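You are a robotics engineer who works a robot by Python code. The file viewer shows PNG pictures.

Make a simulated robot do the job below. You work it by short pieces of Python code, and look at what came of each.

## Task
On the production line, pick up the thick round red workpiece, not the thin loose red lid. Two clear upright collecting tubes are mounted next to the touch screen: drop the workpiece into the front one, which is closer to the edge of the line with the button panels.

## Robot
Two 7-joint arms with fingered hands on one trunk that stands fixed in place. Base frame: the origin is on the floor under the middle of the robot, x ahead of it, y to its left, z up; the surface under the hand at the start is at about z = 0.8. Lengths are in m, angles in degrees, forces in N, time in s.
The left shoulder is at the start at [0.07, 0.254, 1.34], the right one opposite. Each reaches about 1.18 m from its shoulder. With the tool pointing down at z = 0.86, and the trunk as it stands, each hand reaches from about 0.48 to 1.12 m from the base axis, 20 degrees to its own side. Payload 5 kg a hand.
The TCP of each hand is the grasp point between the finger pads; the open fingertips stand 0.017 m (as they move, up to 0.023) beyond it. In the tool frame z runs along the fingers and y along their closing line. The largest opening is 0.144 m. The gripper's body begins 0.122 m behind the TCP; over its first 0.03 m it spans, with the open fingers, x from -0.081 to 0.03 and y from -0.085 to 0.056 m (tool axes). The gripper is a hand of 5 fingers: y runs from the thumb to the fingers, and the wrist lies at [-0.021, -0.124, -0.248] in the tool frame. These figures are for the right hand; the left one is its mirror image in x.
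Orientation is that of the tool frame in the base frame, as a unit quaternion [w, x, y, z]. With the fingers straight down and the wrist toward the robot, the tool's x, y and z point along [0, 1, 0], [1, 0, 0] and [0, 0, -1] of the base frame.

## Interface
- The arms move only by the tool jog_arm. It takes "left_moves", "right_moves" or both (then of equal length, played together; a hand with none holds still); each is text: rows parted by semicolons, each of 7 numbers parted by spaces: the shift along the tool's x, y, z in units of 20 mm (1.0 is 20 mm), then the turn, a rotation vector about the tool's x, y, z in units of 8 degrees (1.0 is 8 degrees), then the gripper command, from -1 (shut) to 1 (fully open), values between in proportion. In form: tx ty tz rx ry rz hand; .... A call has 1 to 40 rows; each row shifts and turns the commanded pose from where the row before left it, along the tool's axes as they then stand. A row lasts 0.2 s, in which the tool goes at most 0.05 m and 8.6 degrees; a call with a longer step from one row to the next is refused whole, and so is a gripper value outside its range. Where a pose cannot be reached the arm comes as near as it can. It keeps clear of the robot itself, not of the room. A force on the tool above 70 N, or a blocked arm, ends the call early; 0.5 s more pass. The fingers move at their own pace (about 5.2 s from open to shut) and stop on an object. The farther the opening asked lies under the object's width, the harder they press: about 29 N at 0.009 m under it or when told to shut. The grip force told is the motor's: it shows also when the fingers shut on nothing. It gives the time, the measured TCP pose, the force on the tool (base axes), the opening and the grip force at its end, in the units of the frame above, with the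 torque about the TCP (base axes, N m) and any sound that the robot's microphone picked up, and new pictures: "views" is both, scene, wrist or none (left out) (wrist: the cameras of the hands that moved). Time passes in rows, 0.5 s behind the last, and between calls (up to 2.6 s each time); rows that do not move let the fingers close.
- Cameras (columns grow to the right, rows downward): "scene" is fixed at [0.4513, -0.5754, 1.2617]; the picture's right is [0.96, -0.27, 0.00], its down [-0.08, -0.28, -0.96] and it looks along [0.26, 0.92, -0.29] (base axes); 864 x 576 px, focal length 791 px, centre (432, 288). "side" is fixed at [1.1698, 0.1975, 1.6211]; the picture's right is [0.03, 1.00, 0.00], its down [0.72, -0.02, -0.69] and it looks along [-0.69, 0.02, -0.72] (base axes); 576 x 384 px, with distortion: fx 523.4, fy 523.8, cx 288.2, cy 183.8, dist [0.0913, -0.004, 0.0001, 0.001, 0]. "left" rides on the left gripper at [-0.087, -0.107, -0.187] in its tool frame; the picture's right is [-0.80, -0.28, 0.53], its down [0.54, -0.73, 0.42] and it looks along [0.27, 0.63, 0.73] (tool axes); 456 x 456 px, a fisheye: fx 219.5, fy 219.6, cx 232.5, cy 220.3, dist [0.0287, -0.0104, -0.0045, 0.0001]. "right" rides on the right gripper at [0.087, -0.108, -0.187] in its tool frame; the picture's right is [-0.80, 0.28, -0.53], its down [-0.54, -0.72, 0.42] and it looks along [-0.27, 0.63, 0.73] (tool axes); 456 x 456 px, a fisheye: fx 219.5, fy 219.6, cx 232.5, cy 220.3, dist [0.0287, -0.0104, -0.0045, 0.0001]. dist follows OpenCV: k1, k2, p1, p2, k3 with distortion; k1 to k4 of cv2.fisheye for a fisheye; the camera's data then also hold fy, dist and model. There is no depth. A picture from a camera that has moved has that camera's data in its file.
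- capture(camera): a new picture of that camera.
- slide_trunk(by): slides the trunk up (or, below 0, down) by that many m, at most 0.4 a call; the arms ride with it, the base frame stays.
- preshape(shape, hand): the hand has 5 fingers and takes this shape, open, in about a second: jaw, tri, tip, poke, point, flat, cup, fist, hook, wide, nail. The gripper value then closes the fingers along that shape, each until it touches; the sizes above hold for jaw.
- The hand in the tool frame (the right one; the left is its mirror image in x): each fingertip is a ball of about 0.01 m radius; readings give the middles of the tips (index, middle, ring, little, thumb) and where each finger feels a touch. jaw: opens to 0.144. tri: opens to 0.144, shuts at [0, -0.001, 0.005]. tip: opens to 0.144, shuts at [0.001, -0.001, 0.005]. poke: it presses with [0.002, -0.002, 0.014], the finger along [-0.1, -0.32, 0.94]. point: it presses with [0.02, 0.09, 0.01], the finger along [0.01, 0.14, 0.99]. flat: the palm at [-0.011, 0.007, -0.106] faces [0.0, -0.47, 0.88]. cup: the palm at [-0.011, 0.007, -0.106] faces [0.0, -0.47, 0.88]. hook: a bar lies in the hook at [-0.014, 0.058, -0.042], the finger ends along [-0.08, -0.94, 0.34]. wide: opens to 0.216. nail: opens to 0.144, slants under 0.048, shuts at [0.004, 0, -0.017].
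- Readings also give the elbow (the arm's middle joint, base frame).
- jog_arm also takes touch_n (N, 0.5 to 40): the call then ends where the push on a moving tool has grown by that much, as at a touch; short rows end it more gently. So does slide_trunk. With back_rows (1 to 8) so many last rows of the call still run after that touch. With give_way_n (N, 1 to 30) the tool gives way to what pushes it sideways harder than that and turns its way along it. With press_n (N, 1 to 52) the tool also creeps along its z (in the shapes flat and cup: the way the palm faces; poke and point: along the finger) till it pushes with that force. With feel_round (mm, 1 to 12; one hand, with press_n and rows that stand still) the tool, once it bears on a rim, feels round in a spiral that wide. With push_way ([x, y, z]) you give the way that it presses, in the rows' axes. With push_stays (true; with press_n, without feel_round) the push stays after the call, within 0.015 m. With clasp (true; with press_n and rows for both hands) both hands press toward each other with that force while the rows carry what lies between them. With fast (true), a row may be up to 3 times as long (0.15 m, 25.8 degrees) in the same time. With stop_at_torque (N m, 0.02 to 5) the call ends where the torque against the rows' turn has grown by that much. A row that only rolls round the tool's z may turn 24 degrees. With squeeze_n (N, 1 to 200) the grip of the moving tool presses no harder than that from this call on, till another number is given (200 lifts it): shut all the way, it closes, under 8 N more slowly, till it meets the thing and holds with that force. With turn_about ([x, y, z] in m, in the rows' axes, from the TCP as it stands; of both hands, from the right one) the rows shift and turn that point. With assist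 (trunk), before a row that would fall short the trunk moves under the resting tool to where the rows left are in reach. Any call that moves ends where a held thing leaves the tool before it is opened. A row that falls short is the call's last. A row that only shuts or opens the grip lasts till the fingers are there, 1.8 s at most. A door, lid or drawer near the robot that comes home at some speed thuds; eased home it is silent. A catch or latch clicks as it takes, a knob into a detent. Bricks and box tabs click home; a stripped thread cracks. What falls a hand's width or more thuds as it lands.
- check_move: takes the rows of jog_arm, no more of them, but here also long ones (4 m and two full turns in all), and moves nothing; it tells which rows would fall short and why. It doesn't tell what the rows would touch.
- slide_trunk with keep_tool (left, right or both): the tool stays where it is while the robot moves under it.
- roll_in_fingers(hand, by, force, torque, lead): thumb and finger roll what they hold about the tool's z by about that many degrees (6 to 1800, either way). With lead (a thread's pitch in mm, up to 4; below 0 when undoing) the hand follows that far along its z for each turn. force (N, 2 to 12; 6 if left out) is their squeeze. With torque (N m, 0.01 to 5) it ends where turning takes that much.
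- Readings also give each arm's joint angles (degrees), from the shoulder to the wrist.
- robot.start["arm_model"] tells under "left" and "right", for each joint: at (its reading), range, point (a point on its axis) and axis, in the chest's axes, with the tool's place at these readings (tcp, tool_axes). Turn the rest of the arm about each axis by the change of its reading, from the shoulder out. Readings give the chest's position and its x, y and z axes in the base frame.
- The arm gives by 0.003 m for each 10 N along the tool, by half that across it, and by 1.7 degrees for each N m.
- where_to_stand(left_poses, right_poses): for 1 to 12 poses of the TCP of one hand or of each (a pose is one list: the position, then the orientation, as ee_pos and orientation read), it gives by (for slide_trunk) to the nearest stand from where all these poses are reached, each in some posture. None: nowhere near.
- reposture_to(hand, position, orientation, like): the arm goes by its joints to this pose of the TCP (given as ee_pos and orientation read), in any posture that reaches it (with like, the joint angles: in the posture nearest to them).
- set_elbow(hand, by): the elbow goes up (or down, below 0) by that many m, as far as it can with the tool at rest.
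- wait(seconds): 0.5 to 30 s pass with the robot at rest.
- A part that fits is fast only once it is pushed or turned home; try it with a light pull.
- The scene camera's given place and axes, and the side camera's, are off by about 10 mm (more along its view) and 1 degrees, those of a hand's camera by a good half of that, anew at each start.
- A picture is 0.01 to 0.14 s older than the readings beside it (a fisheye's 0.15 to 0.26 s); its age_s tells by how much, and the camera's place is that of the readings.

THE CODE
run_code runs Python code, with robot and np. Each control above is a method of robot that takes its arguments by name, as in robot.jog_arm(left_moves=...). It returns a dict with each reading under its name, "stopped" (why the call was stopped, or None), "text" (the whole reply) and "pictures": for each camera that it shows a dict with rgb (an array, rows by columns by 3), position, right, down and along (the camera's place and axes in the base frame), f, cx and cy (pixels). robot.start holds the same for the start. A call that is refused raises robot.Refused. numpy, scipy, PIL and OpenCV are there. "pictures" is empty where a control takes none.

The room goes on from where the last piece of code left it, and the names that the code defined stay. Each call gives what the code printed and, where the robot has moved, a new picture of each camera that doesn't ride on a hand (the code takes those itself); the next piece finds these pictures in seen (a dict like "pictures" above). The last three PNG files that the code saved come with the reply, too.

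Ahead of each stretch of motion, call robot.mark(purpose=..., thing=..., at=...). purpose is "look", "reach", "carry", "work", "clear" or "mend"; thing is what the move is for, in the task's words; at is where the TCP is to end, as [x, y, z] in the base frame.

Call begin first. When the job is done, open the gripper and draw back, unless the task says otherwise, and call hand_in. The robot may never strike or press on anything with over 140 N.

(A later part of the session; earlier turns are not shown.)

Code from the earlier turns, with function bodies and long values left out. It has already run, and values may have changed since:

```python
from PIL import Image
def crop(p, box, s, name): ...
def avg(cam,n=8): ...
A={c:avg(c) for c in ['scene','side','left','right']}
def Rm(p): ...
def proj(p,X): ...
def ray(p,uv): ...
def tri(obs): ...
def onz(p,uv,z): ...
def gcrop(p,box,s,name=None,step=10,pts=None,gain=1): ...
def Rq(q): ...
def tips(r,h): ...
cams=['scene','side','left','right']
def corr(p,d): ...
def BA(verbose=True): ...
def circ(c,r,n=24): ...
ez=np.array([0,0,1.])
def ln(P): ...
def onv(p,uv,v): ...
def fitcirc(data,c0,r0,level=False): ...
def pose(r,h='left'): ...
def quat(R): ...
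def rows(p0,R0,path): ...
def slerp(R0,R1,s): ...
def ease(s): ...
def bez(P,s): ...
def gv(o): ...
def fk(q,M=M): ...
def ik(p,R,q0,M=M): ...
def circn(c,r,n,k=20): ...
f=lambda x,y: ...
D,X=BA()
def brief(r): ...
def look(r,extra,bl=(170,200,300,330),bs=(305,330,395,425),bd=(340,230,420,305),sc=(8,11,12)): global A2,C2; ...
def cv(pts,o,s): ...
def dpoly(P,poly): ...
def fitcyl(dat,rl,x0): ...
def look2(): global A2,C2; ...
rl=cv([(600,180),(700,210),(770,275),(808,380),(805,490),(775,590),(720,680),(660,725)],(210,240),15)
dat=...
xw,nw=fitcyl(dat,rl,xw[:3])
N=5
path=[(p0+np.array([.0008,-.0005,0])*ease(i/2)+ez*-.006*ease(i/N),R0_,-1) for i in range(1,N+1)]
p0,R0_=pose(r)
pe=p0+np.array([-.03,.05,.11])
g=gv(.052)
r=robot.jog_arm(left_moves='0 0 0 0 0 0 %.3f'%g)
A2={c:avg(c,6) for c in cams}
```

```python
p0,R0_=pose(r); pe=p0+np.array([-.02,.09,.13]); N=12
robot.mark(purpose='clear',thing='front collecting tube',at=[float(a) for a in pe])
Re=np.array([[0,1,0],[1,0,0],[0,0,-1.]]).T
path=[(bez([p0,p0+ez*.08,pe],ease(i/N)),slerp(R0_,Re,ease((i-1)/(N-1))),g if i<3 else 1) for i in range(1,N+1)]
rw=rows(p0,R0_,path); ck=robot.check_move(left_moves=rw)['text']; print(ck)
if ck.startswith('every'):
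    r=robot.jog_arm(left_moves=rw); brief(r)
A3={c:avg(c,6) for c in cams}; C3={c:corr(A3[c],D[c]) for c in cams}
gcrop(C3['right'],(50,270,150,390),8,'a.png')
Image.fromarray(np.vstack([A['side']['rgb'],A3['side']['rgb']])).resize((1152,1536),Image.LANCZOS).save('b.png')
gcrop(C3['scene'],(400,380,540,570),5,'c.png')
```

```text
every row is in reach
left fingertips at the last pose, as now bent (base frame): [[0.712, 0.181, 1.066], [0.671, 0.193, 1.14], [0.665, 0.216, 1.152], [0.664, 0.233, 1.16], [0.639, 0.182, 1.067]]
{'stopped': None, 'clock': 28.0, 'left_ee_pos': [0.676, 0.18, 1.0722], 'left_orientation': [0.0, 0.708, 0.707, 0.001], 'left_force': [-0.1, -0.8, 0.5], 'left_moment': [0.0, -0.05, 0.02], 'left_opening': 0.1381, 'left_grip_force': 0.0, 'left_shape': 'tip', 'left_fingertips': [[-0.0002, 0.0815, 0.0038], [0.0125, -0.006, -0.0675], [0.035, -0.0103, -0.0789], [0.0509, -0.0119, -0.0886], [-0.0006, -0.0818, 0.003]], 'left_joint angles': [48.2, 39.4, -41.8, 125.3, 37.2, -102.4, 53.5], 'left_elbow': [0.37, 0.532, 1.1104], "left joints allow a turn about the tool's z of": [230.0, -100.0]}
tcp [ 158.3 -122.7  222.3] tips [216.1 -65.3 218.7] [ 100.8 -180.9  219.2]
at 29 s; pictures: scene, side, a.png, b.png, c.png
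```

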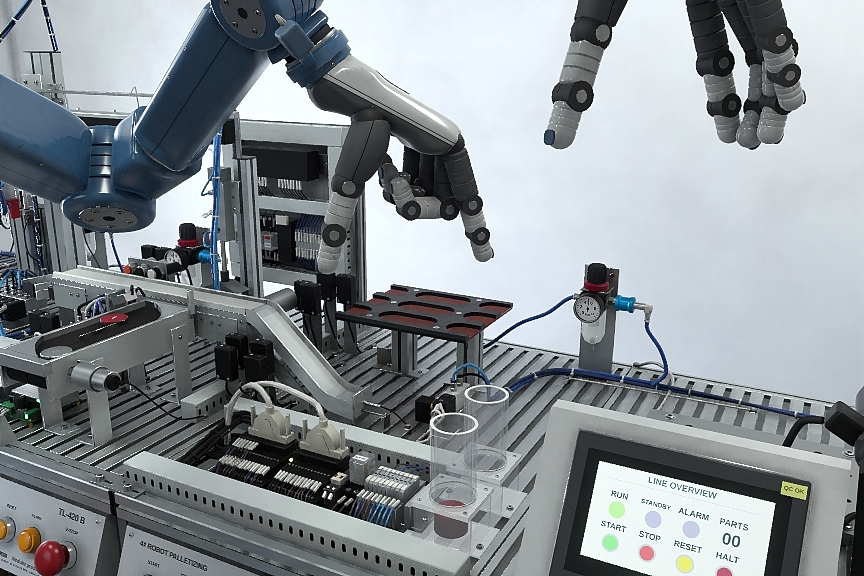

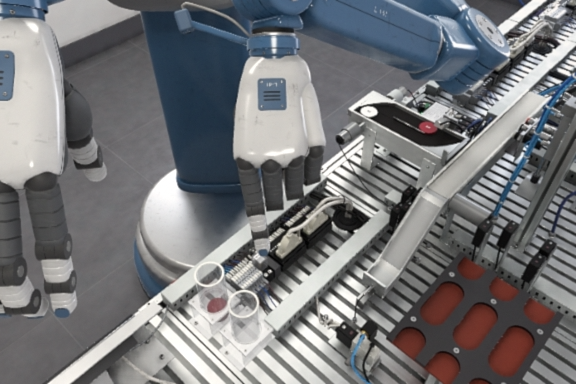

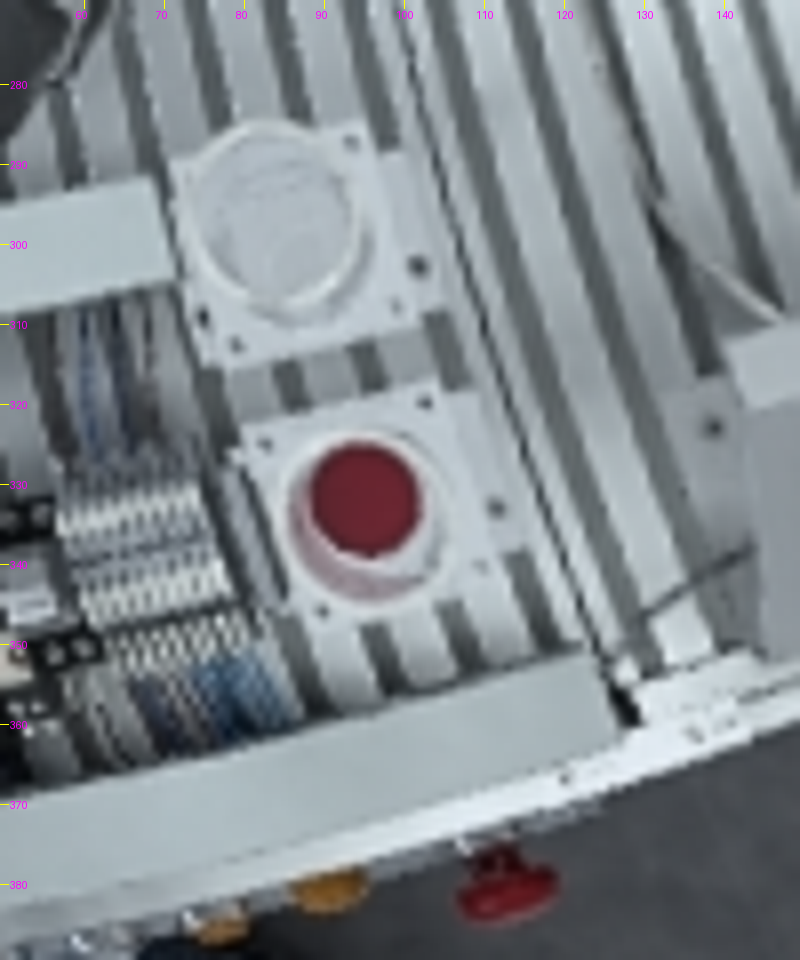

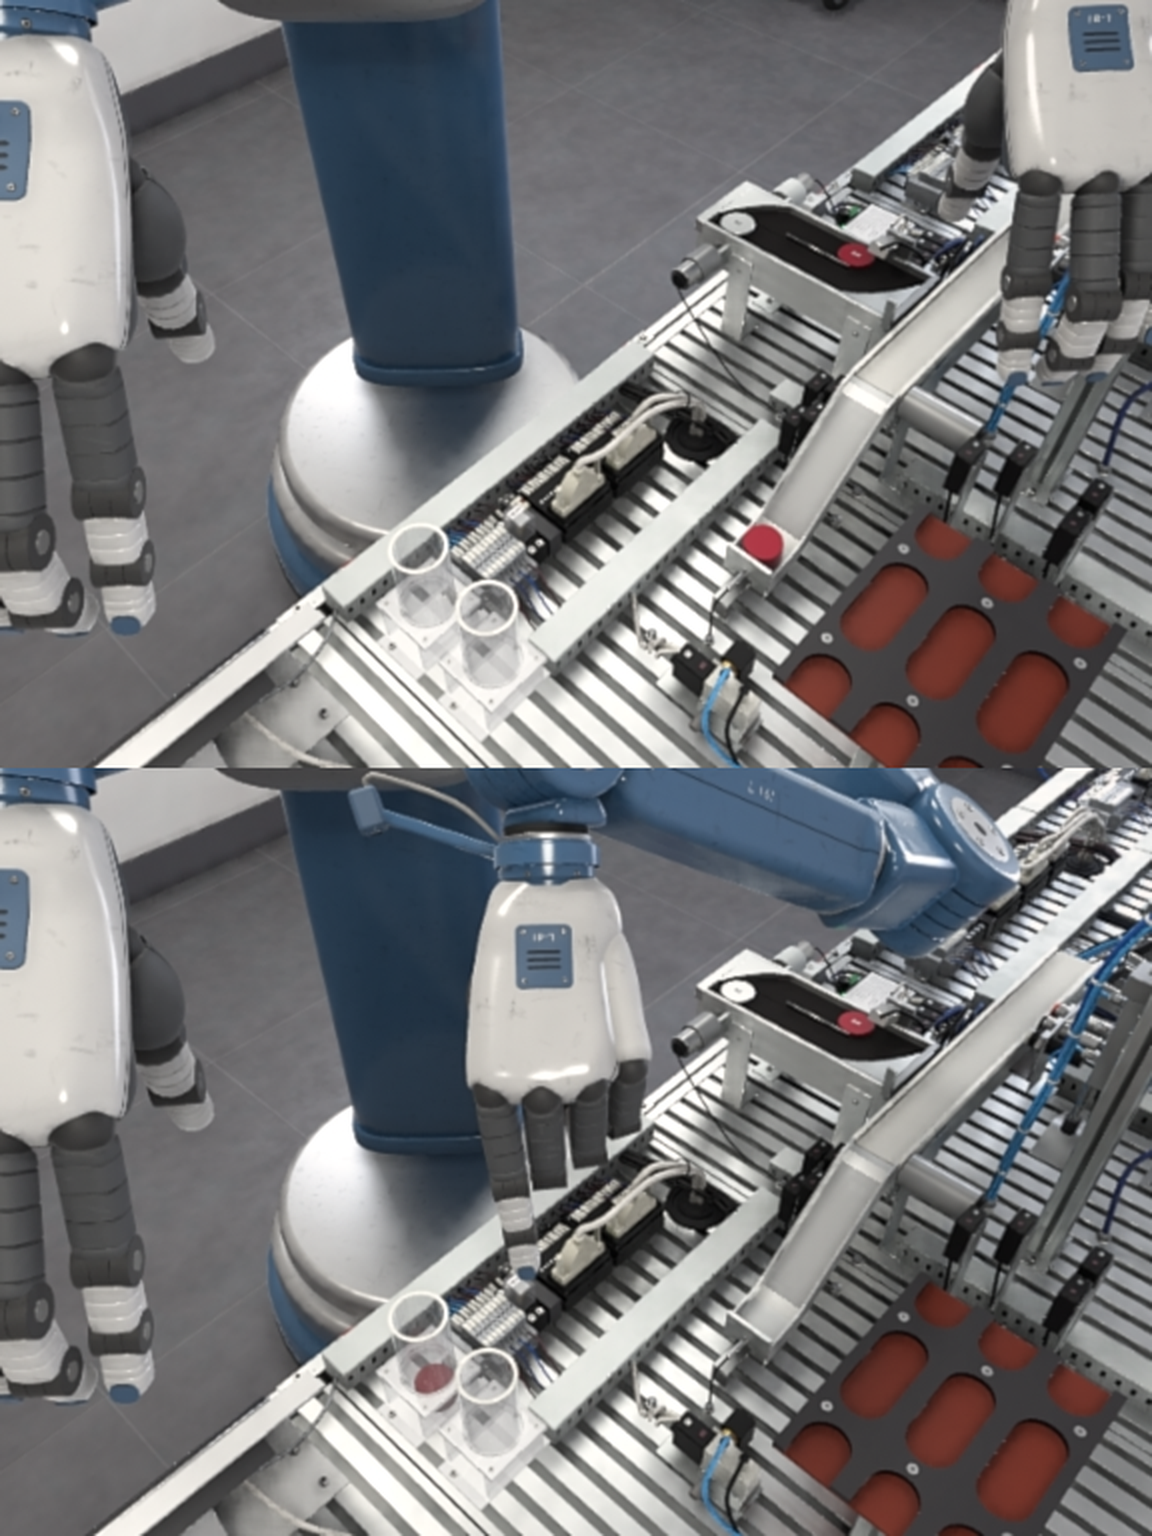

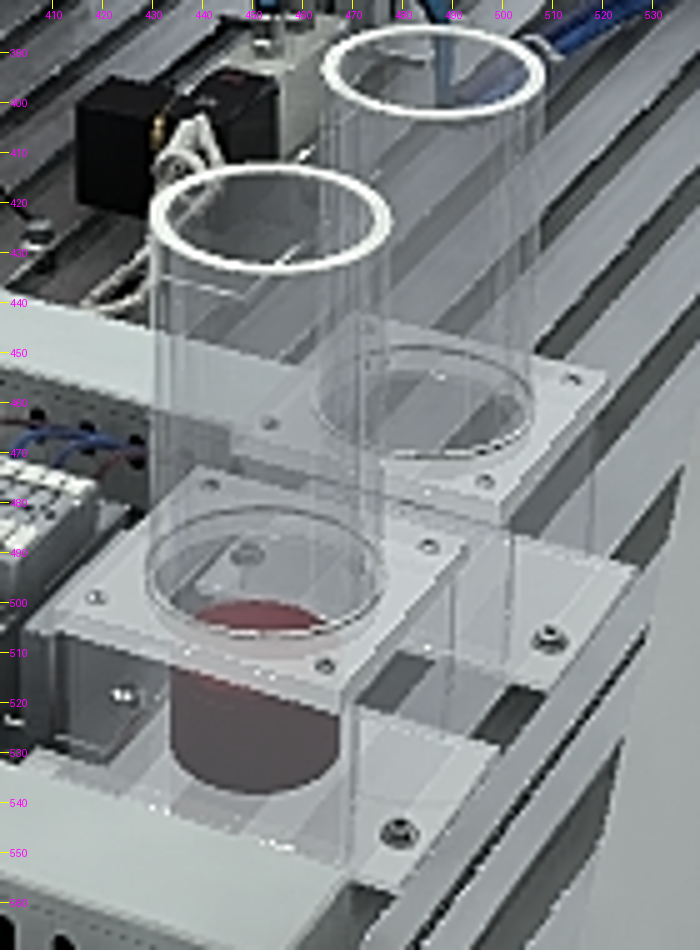

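Request:
hand_in()

```text
Handed in.
```

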